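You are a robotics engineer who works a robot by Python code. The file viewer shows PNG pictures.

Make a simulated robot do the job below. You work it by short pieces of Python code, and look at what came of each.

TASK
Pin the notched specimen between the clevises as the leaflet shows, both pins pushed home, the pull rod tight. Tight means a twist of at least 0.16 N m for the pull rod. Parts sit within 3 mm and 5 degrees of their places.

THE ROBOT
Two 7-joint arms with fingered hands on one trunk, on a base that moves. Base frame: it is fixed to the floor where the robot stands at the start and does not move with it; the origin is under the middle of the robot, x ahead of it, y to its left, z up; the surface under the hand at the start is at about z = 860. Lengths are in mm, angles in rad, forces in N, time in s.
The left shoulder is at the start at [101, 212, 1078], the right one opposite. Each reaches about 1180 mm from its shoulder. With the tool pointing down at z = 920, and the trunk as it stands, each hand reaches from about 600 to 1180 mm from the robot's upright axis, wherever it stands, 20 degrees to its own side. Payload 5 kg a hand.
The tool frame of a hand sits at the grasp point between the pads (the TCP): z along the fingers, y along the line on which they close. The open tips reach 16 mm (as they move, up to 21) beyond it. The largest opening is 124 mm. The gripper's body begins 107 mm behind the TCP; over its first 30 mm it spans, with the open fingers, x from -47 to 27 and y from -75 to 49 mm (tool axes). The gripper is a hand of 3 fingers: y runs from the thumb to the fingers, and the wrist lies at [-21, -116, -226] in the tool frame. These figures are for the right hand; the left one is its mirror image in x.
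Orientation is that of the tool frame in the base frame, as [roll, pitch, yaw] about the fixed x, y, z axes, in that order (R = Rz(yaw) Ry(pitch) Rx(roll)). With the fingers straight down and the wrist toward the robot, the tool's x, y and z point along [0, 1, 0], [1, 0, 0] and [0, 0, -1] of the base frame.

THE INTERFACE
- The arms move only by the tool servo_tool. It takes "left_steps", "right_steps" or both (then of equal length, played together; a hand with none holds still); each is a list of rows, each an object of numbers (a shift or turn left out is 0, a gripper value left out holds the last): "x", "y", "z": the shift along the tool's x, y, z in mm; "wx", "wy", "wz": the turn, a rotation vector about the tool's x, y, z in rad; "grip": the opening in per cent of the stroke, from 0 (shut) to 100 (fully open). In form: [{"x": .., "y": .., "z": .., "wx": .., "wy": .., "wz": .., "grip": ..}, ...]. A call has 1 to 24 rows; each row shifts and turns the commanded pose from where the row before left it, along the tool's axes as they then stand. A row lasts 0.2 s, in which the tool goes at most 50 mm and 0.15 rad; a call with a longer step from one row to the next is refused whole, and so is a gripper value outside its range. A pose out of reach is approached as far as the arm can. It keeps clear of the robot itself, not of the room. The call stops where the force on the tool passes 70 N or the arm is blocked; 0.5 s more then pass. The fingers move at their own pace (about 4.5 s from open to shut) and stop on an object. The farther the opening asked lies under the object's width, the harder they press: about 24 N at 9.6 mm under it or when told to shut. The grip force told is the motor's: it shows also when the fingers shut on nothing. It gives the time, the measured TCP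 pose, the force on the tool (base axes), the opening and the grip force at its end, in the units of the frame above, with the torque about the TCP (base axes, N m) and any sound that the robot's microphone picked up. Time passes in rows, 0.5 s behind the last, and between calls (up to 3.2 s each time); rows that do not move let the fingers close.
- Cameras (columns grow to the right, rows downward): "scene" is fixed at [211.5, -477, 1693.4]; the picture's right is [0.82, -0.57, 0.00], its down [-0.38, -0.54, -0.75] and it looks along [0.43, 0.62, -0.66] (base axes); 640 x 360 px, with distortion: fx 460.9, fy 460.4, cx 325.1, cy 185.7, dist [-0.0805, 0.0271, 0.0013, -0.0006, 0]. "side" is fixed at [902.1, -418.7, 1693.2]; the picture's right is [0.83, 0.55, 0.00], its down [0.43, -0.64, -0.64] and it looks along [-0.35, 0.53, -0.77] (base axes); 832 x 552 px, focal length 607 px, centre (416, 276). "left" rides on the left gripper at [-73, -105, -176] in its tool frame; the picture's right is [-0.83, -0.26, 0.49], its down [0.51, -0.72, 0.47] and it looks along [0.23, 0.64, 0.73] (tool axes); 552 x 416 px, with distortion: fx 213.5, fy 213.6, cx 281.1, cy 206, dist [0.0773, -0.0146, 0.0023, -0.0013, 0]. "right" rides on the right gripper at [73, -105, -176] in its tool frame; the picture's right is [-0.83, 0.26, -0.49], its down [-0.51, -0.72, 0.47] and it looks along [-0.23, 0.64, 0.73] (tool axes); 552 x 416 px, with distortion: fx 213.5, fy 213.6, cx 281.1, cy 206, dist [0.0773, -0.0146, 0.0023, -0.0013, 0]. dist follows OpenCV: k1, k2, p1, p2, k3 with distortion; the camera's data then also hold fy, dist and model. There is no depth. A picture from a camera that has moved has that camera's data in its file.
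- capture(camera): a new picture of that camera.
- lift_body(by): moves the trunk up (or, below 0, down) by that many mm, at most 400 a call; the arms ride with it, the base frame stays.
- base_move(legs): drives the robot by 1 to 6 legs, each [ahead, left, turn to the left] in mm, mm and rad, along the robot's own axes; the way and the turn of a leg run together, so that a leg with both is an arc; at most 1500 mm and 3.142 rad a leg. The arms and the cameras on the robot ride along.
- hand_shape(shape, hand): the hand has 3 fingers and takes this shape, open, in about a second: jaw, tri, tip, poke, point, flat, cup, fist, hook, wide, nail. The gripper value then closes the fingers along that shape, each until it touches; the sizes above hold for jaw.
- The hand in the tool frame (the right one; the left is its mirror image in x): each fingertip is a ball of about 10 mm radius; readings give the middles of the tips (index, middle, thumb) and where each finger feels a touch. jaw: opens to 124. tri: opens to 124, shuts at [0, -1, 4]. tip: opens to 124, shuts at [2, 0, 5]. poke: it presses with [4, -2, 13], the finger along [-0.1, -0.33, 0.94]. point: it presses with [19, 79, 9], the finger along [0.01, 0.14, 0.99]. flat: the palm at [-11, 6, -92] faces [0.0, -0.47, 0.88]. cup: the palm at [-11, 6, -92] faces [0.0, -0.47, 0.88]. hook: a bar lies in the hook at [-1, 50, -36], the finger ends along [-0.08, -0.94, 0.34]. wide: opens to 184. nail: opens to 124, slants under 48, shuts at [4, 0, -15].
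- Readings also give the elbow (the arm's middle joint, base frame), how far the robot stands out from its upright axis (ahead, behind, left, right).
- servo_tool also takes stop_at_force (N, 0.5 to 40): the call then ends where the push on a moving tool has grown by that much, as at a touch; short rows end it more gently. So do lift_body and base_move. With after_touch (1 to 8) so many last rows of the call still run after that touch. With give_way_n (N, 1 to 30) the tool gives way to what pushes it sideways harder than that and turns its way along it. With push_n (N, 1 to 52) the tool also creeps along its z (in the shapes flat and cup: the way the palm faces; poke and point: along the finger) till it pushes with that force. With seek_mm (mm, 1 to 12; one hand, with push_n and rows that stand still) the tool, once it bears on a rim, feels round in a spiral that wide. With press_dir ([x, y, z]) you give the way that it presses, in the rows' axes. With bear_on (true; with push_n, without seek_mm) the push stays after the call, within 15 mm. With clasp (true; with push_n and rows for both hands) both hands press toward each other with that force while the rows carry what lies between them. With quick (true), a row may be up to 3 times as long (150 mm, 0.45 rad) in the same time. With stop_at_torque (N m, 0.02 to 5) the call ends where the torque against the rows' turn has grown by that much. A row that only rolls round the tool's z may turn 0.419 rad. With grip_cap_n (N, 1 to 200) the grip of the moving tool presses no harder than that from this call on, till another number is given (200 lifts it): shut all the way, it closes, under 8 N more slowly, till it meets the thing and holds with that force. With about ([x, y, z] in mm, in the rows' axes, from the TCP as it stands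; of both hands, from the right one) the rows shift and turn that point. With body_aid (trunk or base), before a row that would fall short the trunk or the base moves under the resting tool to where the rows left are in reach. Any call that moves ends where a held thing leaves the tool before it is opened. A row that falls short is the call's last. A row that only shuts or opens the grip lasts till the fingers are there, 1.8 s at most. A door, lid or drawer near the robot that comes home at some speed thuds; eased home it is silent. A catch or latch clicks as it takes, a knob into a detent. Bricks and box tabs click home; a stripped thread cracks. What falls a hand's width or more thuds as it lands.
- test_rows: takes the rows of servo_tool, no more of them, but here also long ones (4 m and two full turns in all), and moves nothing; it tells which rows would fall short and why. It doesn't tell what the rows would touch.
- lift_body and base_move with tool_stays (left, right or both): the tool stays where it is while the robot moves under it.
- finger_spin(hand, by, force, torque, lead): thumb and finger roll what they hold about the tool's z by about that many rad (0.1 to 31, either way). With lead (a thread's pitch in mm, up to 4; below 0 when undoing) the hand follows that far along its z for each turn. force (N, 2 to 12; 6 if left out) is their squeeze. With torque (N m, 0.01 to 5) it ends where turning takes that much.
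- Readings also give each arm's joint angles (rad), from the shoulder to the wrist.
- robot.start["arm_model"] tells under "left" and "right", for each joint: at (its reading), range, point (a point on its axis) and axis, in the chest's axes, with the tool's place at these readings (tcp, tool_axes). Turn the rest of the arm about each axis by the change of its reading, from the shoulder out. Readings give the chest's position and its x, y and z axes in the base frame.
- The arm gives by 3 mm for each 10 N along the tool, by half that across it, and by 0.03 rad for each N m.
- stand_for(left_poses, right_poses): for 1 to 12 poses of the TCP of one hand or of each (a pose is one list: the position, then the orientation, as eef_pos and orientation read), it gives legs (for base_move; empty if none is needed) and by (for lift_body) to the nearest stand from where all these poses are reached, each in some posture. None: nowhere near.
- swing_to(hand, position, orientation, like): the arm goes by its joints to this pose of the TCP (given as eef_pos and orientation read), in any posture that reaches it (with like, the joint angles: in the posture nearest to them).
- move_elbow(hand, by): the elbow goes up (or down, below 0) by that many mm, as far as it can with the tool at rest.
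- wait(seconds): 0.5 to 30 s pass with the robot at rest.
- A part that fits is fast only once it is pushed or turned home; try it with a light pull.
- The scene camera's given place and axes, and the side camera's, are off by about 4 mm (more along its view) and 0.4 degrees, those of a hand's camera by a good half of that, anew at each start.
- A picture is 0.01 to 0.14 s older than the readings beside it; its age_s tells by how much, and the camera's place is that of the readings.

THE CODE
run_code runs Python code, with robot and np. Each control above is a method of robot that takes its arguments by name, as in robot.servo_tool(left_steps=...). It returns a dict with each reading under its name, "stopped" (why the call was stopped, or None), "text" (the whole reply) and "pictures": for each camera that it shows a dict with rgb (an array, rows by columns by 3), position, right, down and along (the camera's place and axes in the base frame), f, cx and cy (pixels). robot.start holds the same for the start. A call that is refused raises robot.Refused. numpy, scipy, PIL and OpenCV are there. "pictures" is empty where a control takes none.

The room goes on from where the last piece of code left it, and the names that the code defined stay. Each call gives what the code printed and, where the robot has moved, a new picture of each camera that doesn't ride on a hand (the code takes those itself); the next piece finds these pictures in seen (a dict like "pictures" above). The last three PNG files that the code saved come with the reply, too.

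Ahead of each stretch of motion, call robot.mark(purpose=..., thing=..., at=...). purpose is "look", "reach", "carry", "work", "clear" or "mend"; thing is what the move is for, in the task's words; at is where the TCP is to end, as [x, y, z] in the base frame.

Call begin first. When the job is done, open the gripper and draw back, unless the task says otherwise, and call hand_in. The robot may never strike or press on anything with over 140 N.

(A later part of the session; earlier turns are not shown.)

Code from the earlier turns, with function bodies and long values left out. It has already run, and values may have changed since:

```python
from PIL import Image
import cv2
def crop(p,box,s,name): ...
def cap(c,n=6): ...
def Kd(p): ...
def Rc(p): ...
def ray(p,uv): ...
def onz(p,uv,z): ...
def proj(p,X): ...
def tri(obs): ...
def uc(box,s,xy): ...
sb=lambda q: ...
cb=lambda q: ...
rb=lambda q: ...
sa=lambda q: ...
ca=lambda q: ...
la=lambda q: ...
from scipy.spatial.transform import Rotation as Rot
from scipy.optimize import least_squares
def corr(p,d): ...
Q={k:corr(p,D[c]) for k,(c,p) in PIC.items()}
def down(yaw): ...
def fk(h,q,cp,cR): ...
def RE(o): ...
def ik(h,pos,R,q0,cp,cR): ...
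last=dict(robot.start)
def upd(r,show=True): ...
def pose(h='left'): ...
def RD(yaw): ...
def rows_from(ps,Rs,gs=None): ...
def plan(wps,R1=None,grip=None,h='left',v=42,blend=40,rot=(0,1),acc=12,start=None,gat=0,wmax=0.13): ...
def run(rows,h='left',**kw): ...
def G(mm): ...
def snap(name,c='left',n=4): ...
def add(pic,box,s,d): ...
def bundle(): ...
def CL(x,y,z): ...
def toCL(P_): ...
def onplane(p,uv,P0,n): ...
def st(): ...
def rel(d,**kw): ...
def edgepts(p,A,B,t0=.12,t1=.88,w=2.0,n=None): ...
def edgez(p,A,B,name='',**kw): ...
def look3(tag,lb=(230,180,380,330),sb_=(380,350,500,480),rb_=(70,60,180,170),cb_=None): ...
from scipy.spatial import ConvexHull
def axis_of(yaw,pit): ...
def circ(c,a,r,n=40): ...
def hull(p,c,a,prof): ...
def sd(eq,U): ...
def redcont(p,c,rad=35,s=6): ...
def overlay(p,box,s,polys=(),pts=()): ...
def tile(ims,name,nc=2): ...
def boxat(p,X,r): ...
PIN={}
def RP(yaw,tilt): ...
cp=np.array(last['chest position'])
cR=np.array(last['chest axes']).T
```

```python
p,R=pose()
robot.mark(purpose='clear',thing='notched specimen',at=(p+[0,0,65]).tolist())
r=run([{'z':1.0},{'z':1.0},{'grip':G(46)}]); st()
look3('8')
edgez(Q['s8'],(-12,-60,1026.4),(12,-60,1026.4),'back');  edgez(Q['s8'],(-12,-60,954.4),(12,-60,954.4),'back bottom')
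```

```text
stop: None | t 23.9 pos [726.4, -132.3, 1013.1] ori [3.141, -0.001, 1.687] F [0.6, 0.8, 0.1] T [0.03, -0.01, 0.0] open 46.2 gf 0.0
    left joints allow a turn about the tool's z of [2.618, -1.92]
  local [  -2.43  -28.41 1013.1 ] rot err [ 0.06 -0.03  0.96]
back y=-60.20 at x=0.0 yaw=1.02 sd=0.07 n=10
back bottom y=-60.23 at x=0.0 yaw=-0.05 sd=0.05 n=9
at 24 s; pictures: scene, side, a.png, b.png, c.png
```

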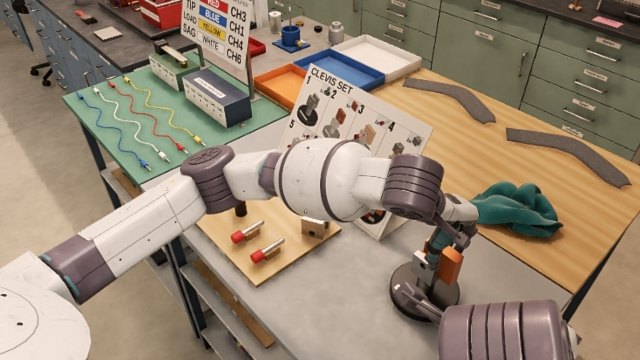

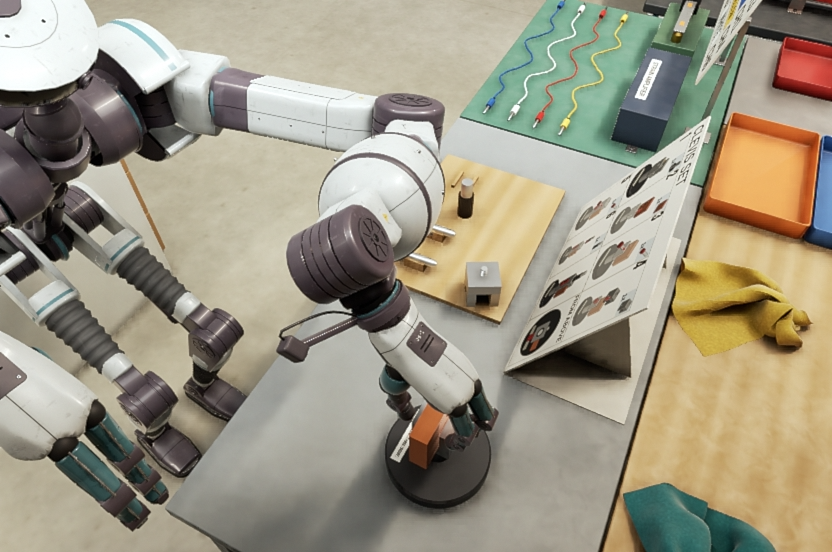

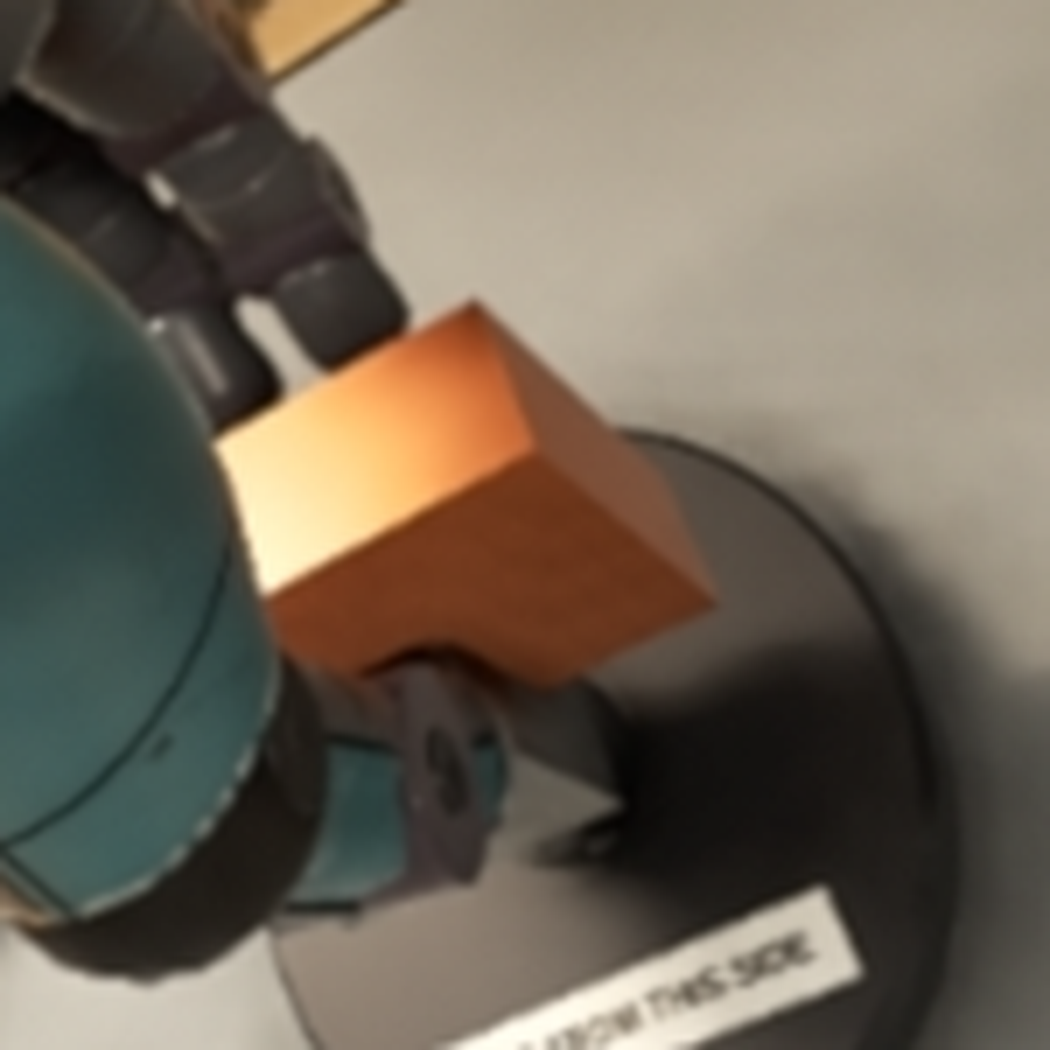

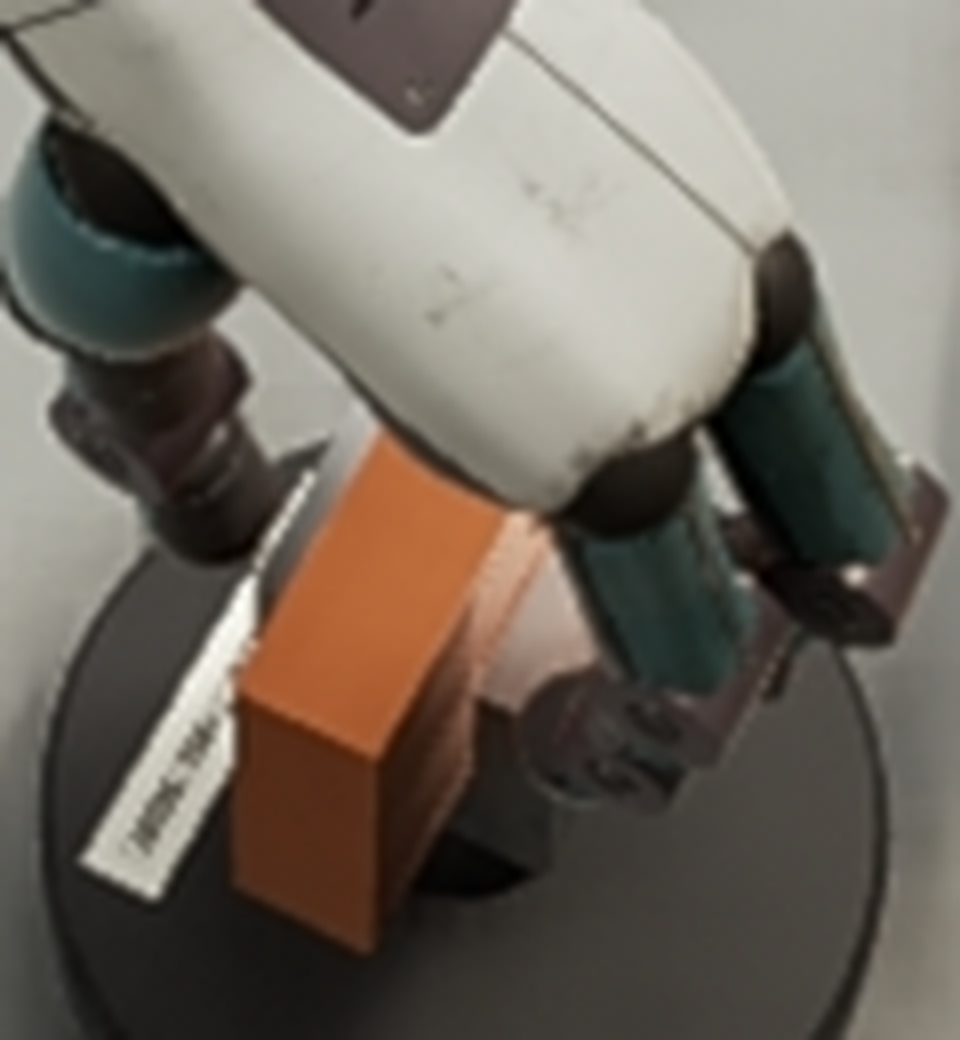

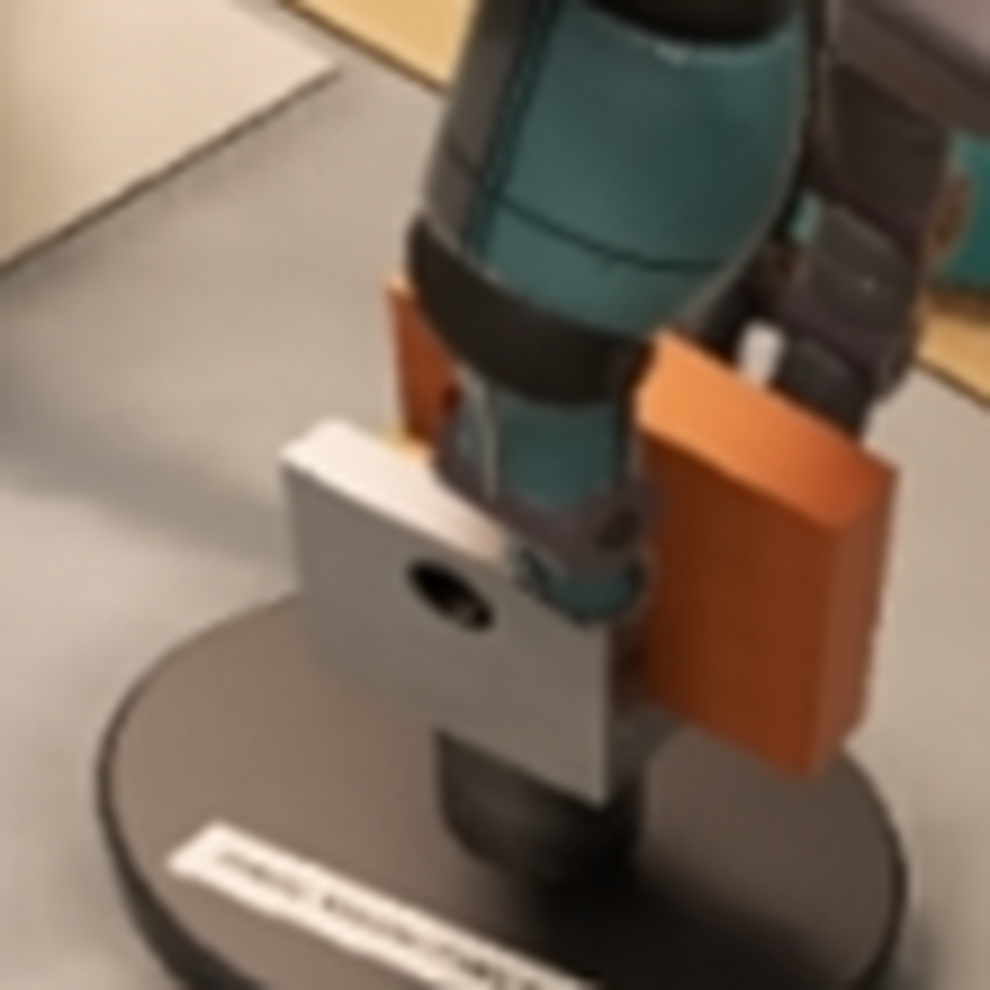

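```python
r=run(rel([0,0,52],v=25,acc=9))
aB=axis_of(np.radians(7.4),0); faceB=np.array([478.7,169.3,892.6]); faceA=np.array([468.5,248.6,892.6])
Rg=RP(7.4,15)
tcpB=faceB-14*aB-Rg@np.array([-2,0,4.5])
robot.mark(purpose='reach',thing='lower pin',at=tcpB.tolist())
r=upd(robot.hand_shape(shape='tip',hand='left')); print(r['left_fingertips'])
rows=plan([tcpB+[0,-10,130],tcpB+[0,0,42]],Rg,grip=G(42),blend=90,rot=(0.03,0.92),wmax=0.145)
print(len(rows),robot.test_rows(left_steps=rows)['text'])
r=run(rows); print(r['left_fingertips'],r['left_joint angles'])
for c,k in [('left','l'),('side','s'),('right','r'),('scene','c')]: Q[k+'9']=snap(k+'9',c)
crop(Q['l9'],(150,100,450,350),4,'a.png');crop(Q['s9'],(330,150,470,290),7,'b.png');crop(Q['c9'],(190,160,310,280),8,'c.png')
```

```text
stop: None | t 25.3 pos [727.9, -132.6, 1065.8] ori [3.141, -0.003, 1.687] F [0.6, 0.1, 0.3] T [-0.04, -0.02, 0.0] open 46.2 gf 0.1
    left joints allow a turn about the tool's z of [2.443, -1.92]
stop: None | t 26.2 pos [727.7, -132.4, 1066.2] ori [3.141, -0.001, 1.687] F [-0.1, -0.2, 0.8] T [0.01, -0.02, -0.01] open 109.8 gf 0.1
[[-0.6, 70.5, 3.6], [13.8, -3.6, -55.0], [0.0, -69.9, 3.6]]
15 every row is in reach
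left fingertips at the last pose, as now bent (base frame): [[474.0, 97.0, 936.0], [462.0, 171.0, 996.0], [455.0, 239.0, 937.0]]
stop: None | t 29.9 pos [463.4, 167.2, 940.1] ori [3.14, -0.262, 0.135] F [0.4, 0.5, -0.7] T [0.01, -0.03, 0.01] open 40.6 gf 0.2
    left joints allow a turn about the tool's z of [2.793, -1.047]
[[-0.3, 31.4, 4.6], [12.8, -4.1, -56.7], [0.2, -31.9, 4.5]] [1.737, 1.337, -0.838, 2.218, 1.826, -1.182, -0.684]
at 30 s; pictures: scene, side, a.png, b.png, c.png
```

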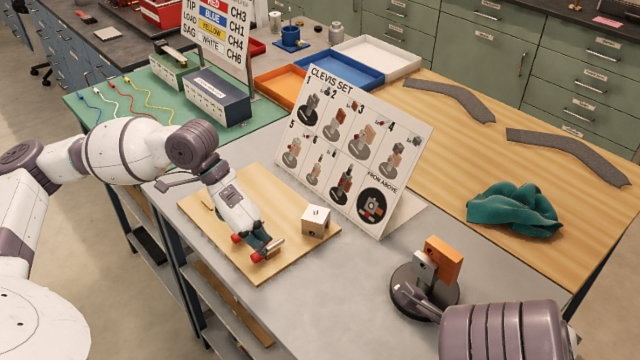

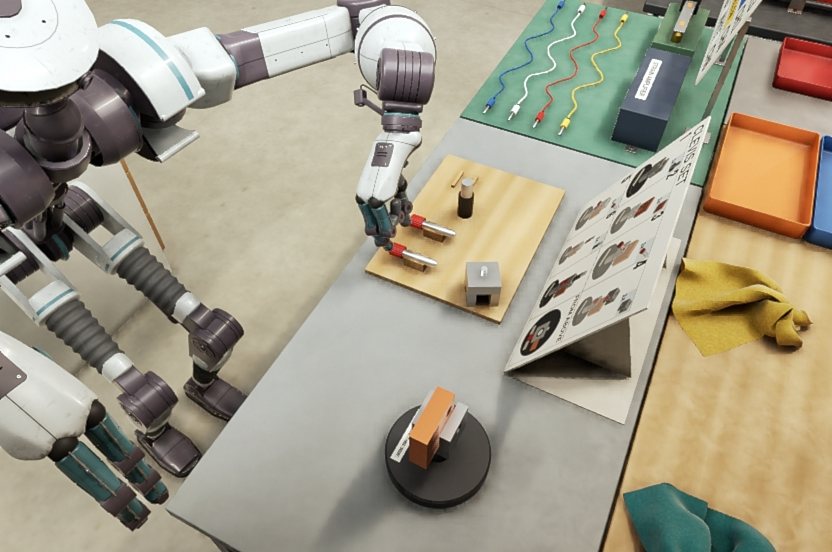

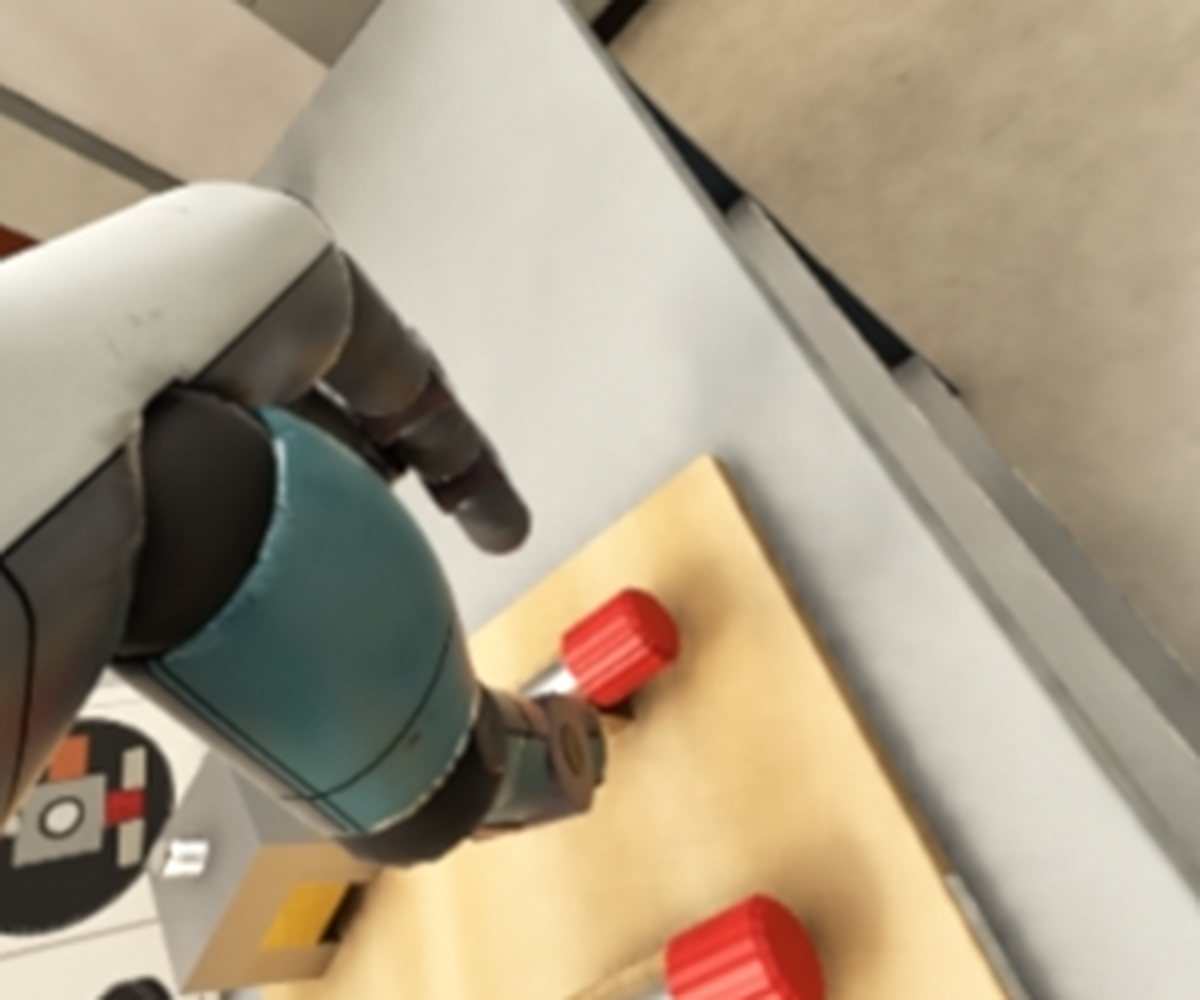

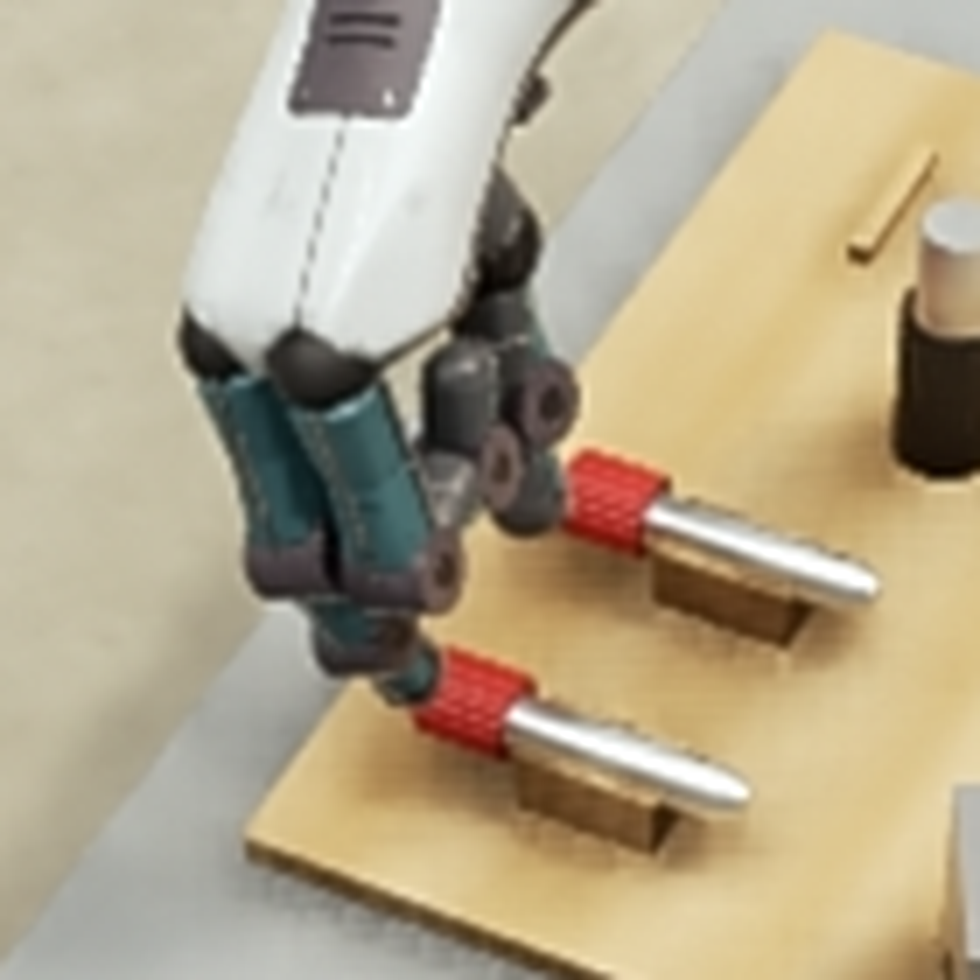

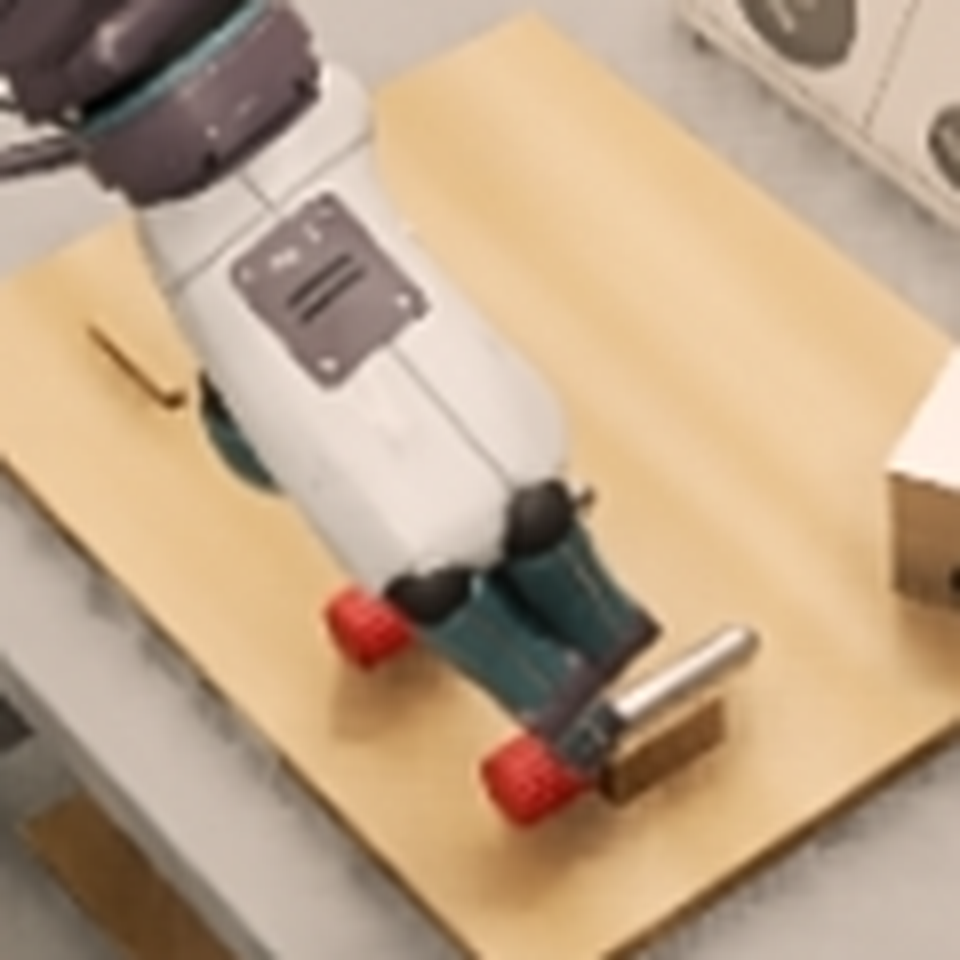

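```python
add('l9',(150,100),4,{'b1':(708,453),'u1':(257,844),'u2':(184,990),'u2b':(320,977)})
D,Qn,XX=bundle(); Q.update(Qn)
for c in D: print(c,D[c][:3],np.degrees(D[c][3:]))
for nm,c0,ks in [('A',faceA,['left','l1','l2','l9','side','scene']),('B',faceB,['left','l1','l9','side','scene'])]:
    cs={k:redcont(Q[k],np.array(c0)-[12,2,0],rad=30 if k[0]=='l' else 13) for k in ks}
    def f(x): return np.concatenate([sd(hull(Q[k],x[:3],aB,[(0,x[3]),(-x[4]+1.5,x[3]),(-x[4],x[3]-1.5)])[1],cs[k]) for k in ks])
    s=least_squares(f,np.r_[c0,12,25],loss='soft_l1',f_scale=.3); print(nm,s.x,np.std(s.fun)); PIN[nm]=s.x
HEAD=[(0,12),(-23.5,12),(-25,10.5)]; SHAFT=[(0,7),(54,7),(64,3.3)]
p,R=pose()
tips=[p+R@np.array(t) for t in last['left_fingertips']]
tile([overlay(Q[k],boxat(Q[k],s.x[:3]+[0,0,15],45),7,[hull(Q[k],s.x[:3],aB,HEAD)[0],hull(Q[k],s.x[:3],aB,SHAFT)[0]],proj(Q[k],tips)) for k in ['l9','l1','s9','c9']],'a.png')
for n in ['holeN','no+','no-','fo+','fo-']: print(n,toCL(XX[n]))
```

```text
rms 0.2596538267152957 pic [[-0.6  0.5  0.   0.3  0.8  0. ]
 [ 1.3  0.3  0.4  0.3 -0.7 -0.5]
 [ 0.3 -0.1  0.  -0.1 -0.5 -0. ]
 [-0.6 -0.1  0.4 -0.2 -0.2  0.2]
 [ 0.5  0.  -0.1  0.1 -0.5  0.1]
 [-0.1 -0.8  0.2 -1.   0.4  0.8]
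 [ 1.4 -0.1  0.  -0.2 -0.9 -0.7]
 [-0.1  0.1 -0.8  0.5  0.3  0.1]
 [-1.6  0.4 -0.   0.4  0.8 -0.1]]
scene [-1.965 -1.416 -1.145] [-0.032  0.121  0.013]
side [-1.264 -0.397 -2.443] [0.005 0.281 0.131]
left [ 0.919 -0.947  1.321] [-0.014 -0.141 -0.099]
right [ 1.408  2.268 -0.461] [ 0.146 -0.1    0.032]
A [467.15  246.926 893.622  11.804  24.85 ] 1.856396246592291
B [477.584 167.725 892.846  11.805  24.536] 1.4205674551140095
holeN [-28.495  -1.712 974.68 ]
no+ [-28.233  25.495 988.212]
no- [-28.347 -28.518 987.502]
fo+ [ 25.455  25.368 988.759]
fo- [ 25.647 -28.769 988.076]
at 30 s; pictures: a.png
```

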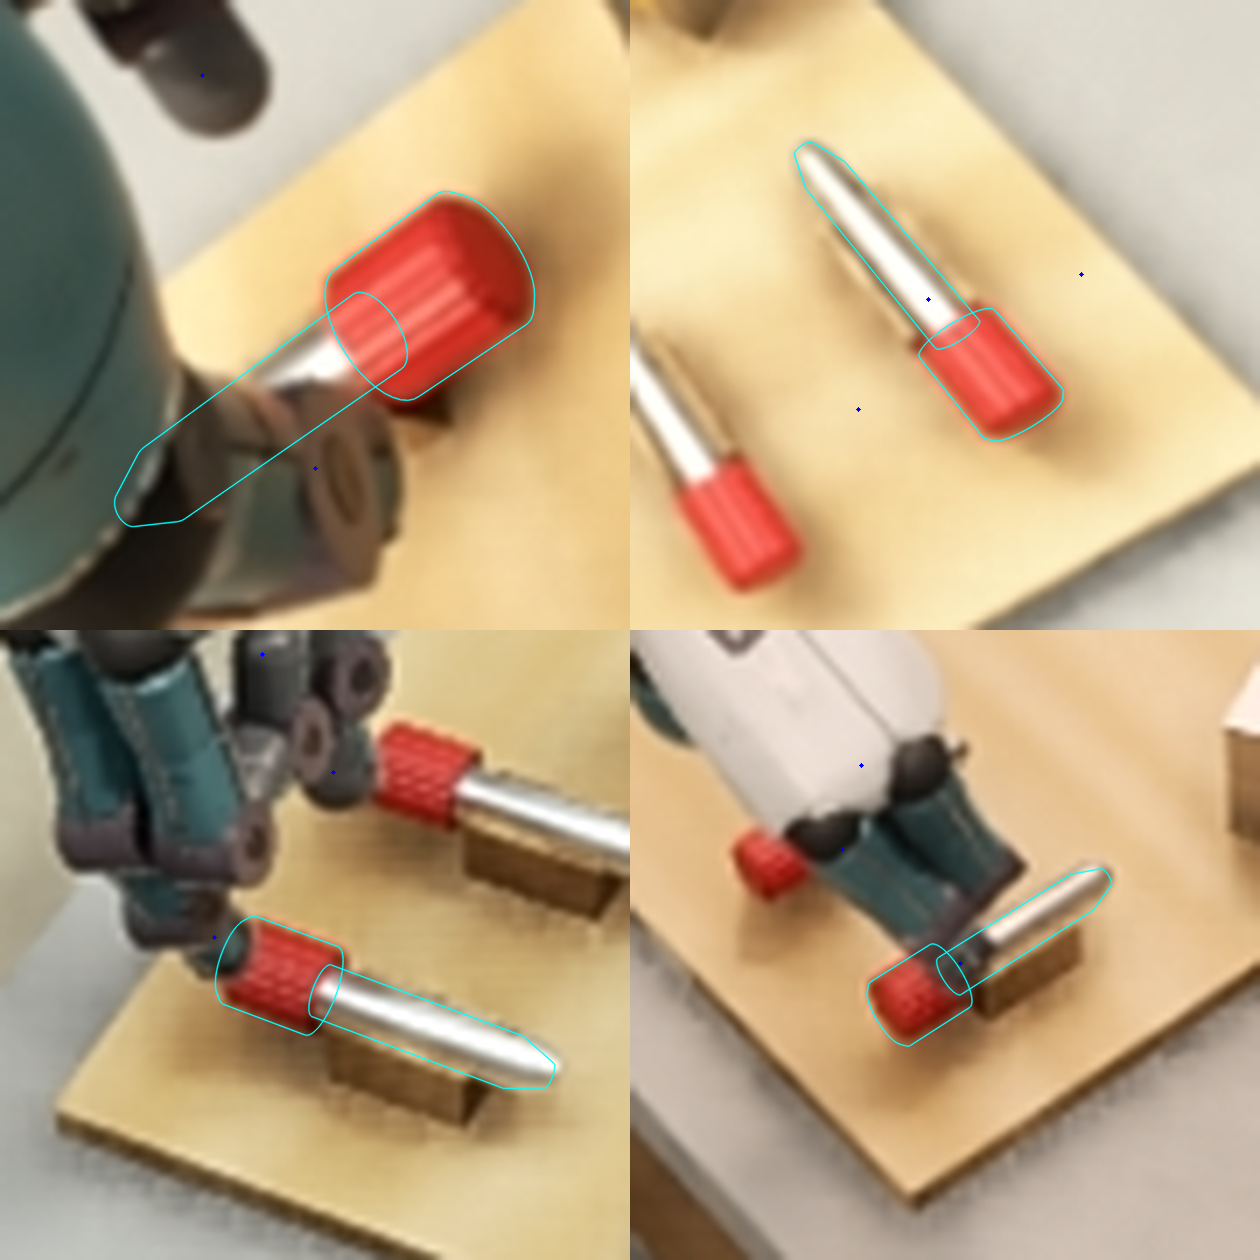

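```python
cc=CL(-1.4,-1.6,0); cyaw=6.0; ex=CL(1,0,0)-cc; ey=CL(0,1,0)-cc
faceB=np.array([477.6,167.7,893.1]); faceA=np.array([467.2,246.9,893.3])
tcpB=faceB-13.5*aB-Rg@np.array([0,0,4.0])
Rgoal=Rg
r=run(plan([tcpB],Rg,v=18,acc=7)+[{'grip':0}]); print(tcpB,r['left_fingertips'])
for c,k in [('left','l'),('side','s'),('scene','c')]: Q[k+'10']=snap(k+'10',c)
tile([overlay(Q[k],boxat(Q[k],faceB+[0,0,5],45),7,[hull(Q[k],faceB,aB,HEAD)[0],hull(Q[k],faceB,aB,SHAFT)[0]]) for k in ['l10','s10','c10']],'a.png')
p,R=pose(); inhand=(R.T@(faceB-p),R.T@aB); print(inhand)
```

```text
stop: None | t 32.9 pos [463.1, 165.4, 894.7] ori [-3.139, -0.26, 0.124] F [-0.2, 0.3, 0.0] T [-0.03, -0.01, 0.03] open 19.5 gf 24.0
    left_touch [[-1.7, 11.3, 4.8], None, [0.4, -12.2, 3.0]]
    left joints allow a turn about the tool's z of [2.967, -1.047]
[463.186 165.828 896.964] [[-1.8, 18.1, 4.8], [12.5, -4.6, -63.9], [-0.4, -20.3, 2.9]]
(array([13.769, -0.475,  5.32 ]), array([ 0.966, -0.004,  0.257]))
at 33 s; pictures: scene, side, a.png
```

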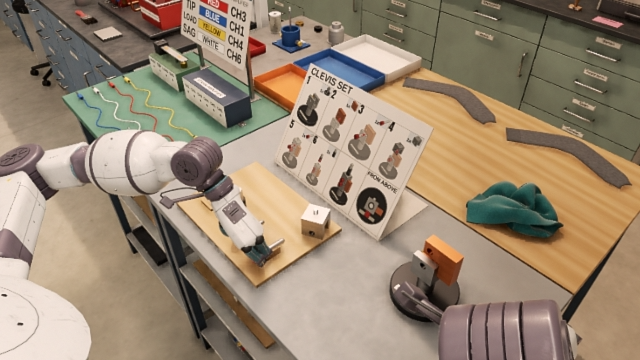

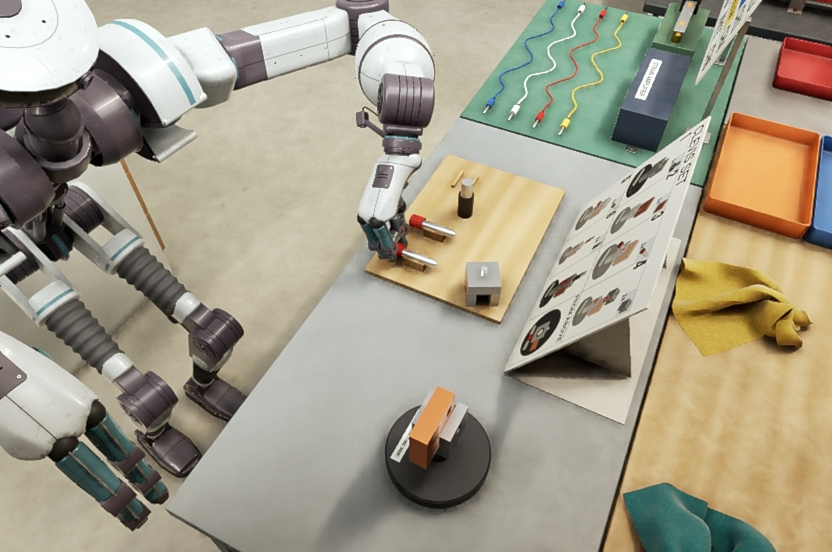

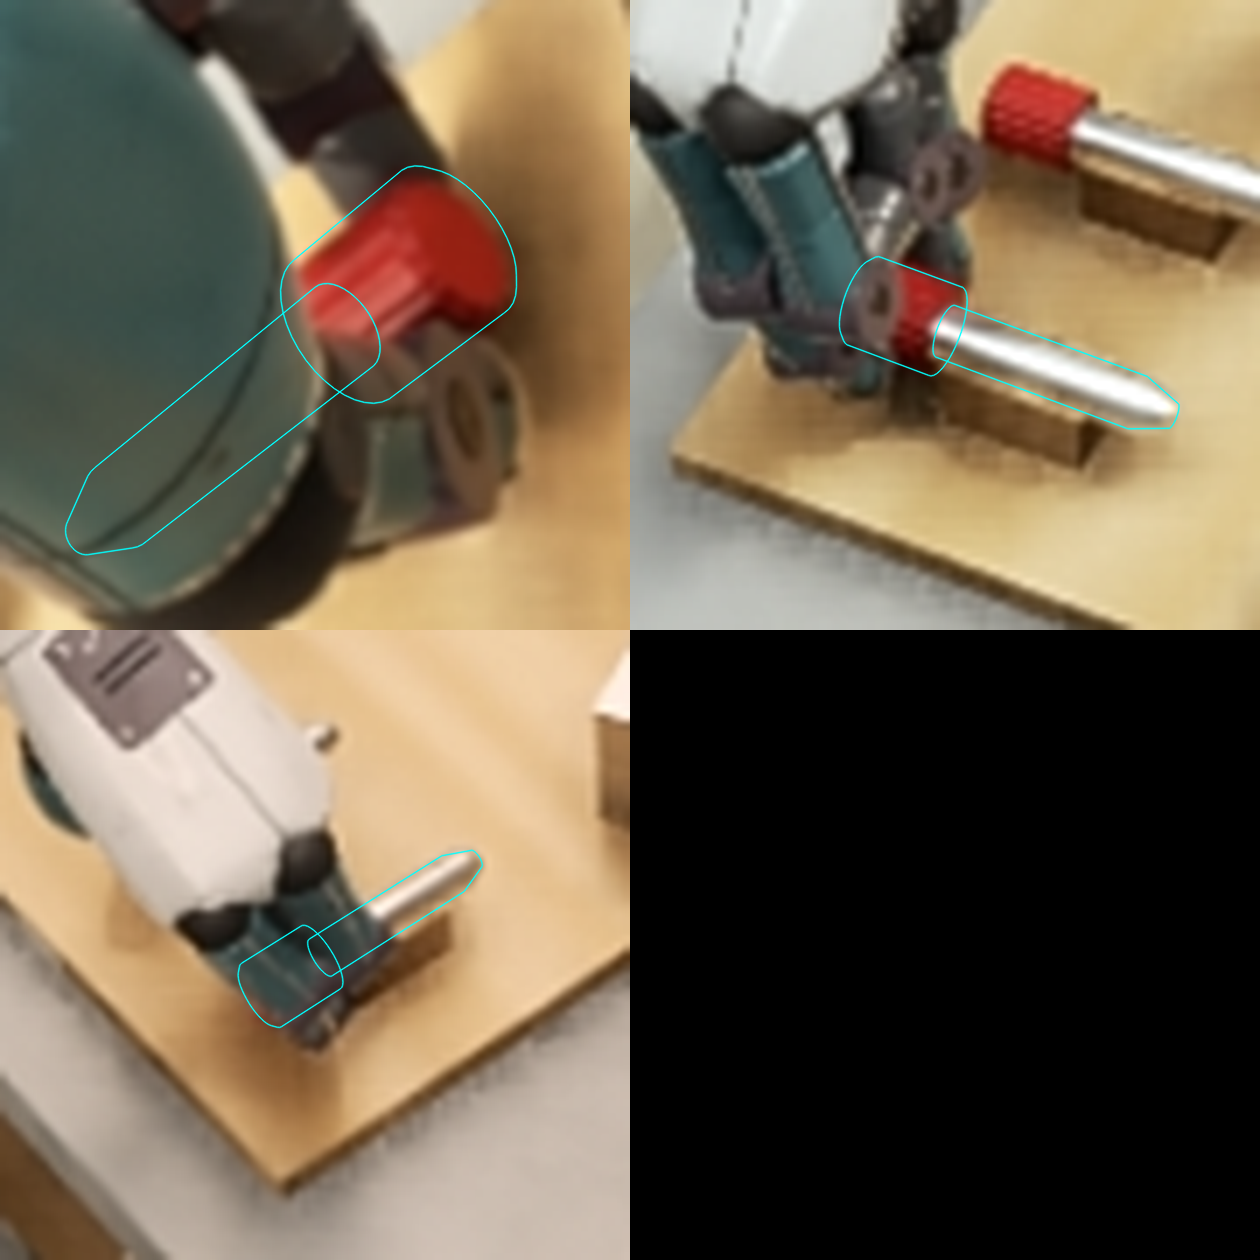

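```python
robot.mark(purpose='carry',thing='lower pin',at=CL(-112,0,978).tolist())
r=run(rel([0,0,22],v=12,acc=5))
def pin_now():
    p,R=pose(); return p+R@inhand[0],R@inhand[1]
f_,a_=pin_now()
for c,k in [('left','l'),('side','s'),('scene','c')]: Q[k+'11']=snap(k+'11',c)
tile([overlay(Q[k],boxat(Q[k],f_+[0,0,5],45),7,[hull(Q[k],f_,a_,HEAD)[0],hull(Q[k],f_,a_,SHAFT)[0]]) for k in ['l11','s11','c11']],'a.png')
```

```text
stop: None | t 34.0 pos [463.9, 164.9, 917.7] ori [3.14, -0.261, 0.125] F [0.5, -0.1, -1.3] T [0.01, -0.02, 0.0] open 19.4 gf 23.9
    left_touch [[-1.7, 10.2, 4.4], None, [-0.4, -12.1, 3.3]]
    left joints allow a turn about the tool's z of [2.793, -1.047]
at 34 s; pictures: scene, side, a.png
```

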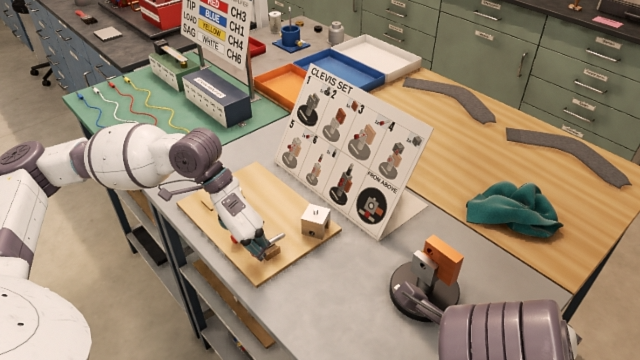

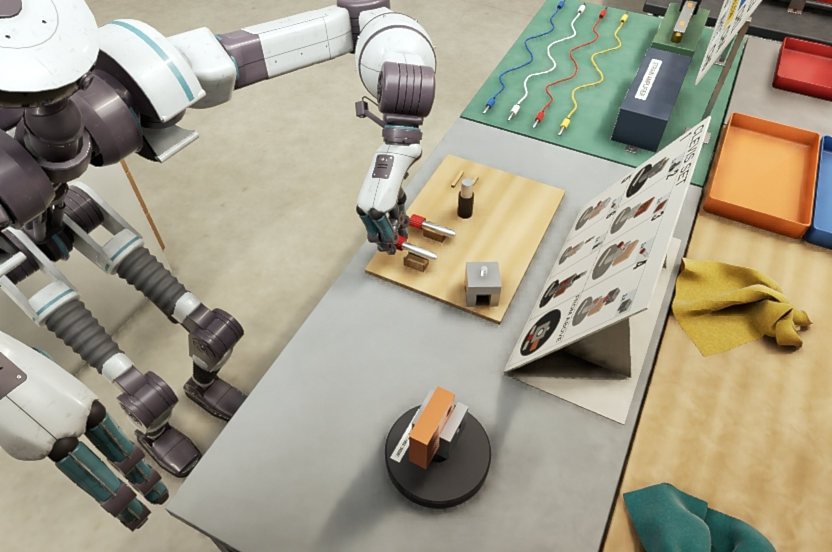

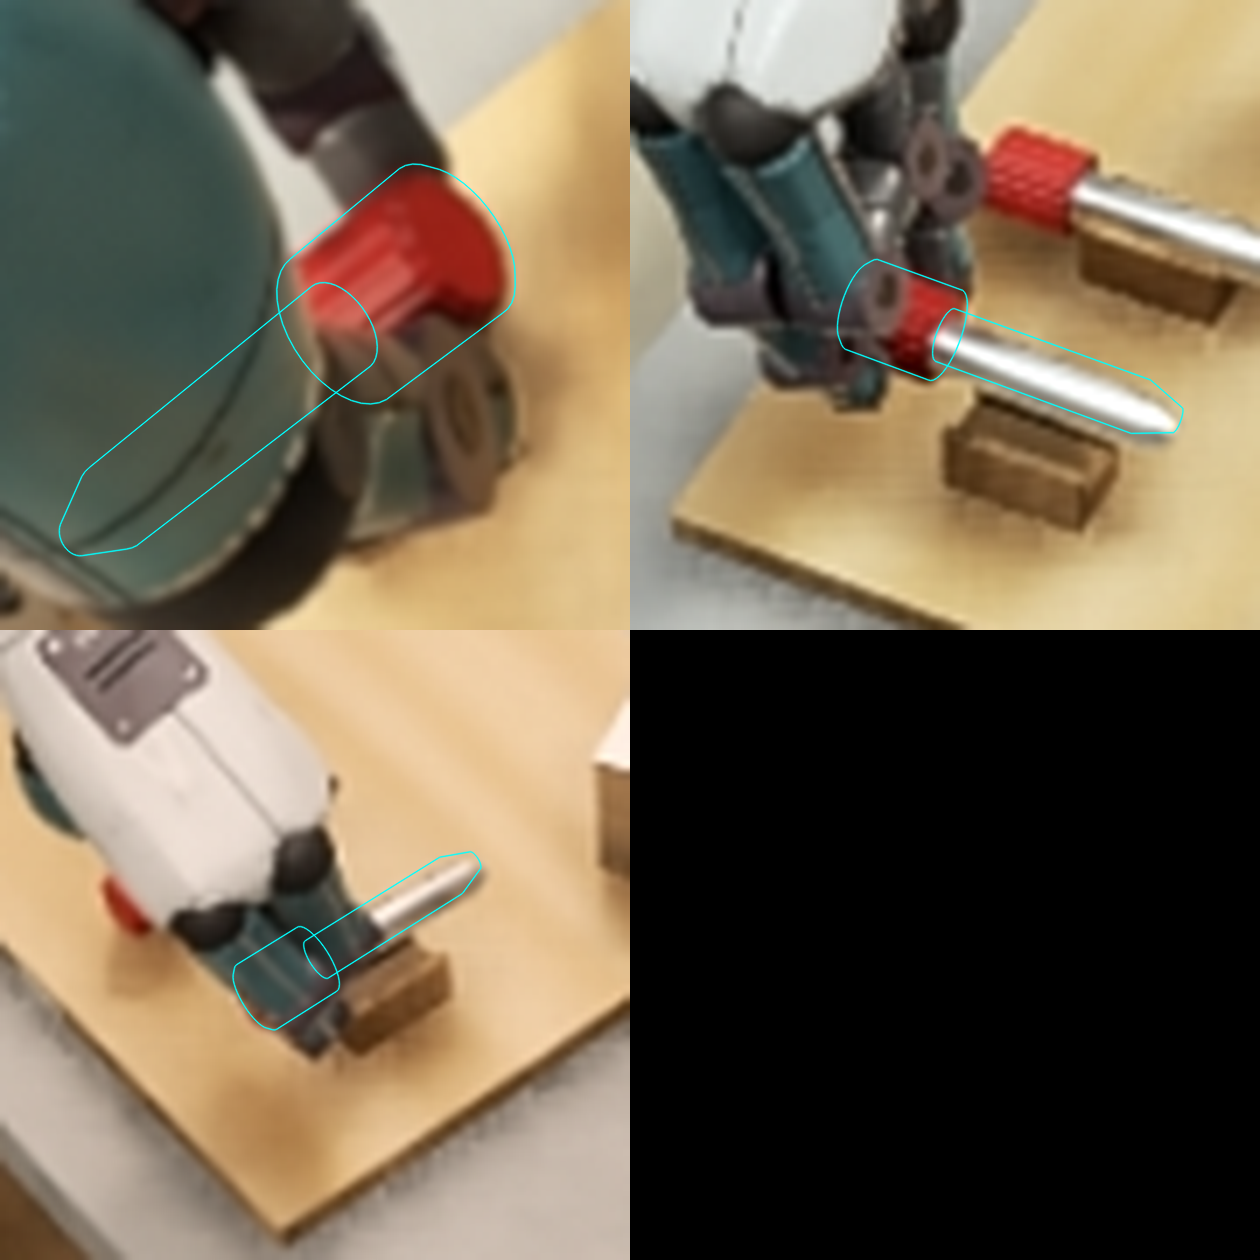

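```python
pose11=pose()
Rgoal=RP(cyaw,16.5)
inhand=(np.array([13.5,-0.5,6.8]),Rgoal.T@ex)
tgt=CL(-101,0,974.6)-Rgoal@inhand[0]
p,R=pose()
rows=plan([p+[5,-20,62],tgt-45*ex,tgt],Rgoal,blend=60,acc=9)
print(len(rows),robot.test_rows(left_steps=rows)['text'])
r=run(rows); st()
def lookpin(tag,zc):
    for c,k in [('left','l'),('side','s'),('scene','c'),('right','r')]: Q[k+tag]=snap(k+tag,c,6)
    f_,a_=pin_now(); showpin(tag,f_,a_,zc)
def showpin(tag,f_,a_,zc):
    ks=[k+tag for k in 'scr']
    for k,nm in zip(ks,'abc'):
        rad={'s':50,'c':34,'r':50}[k[0]]; b=boxat(Q[k],CL(-50,0,zc),rad); s=700/(2*rad)
        tile([overlay(Q[k],b,s),overlay(Q[k],b,s,[hull(Q[k],f_,a_,HEAD)[0],hull(Q[k],f_,a_,SHAFT)[0],proj(Q[k],circ(CL(-27,0,zc),ex,7.5))])],nm+'.png')
lookpin('12',974.6)
```

```text
13 every row is in reach
left fingertips at the last pose, as now bent (base frame): [[611.0, -135.0, 971.0], [602.0, -115.0, 1048.0], [609.0, -98.0, 974.0]]
stop: None | t 37.1 pos [609.9, -118.1, 976.5] ori [-3.135, -0.284, 0.1] F [-0.8, 0.7, -1.5] T [-0.02, 0.01, 0.0] open 18.6 gf 23.9
    left_touch [[-1.8, 10.6, 4.7], None, [-0.9, -12.0, 3.4]]
    left joints allow a turn about the tool's z of [2.793, -2.967]
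  local [-115.55   -0.51  976.5 ] rot err [ 0.34  0.26 -0.16]
at 37 s; pictures: scene, side, a.png, b.png, c.png
```

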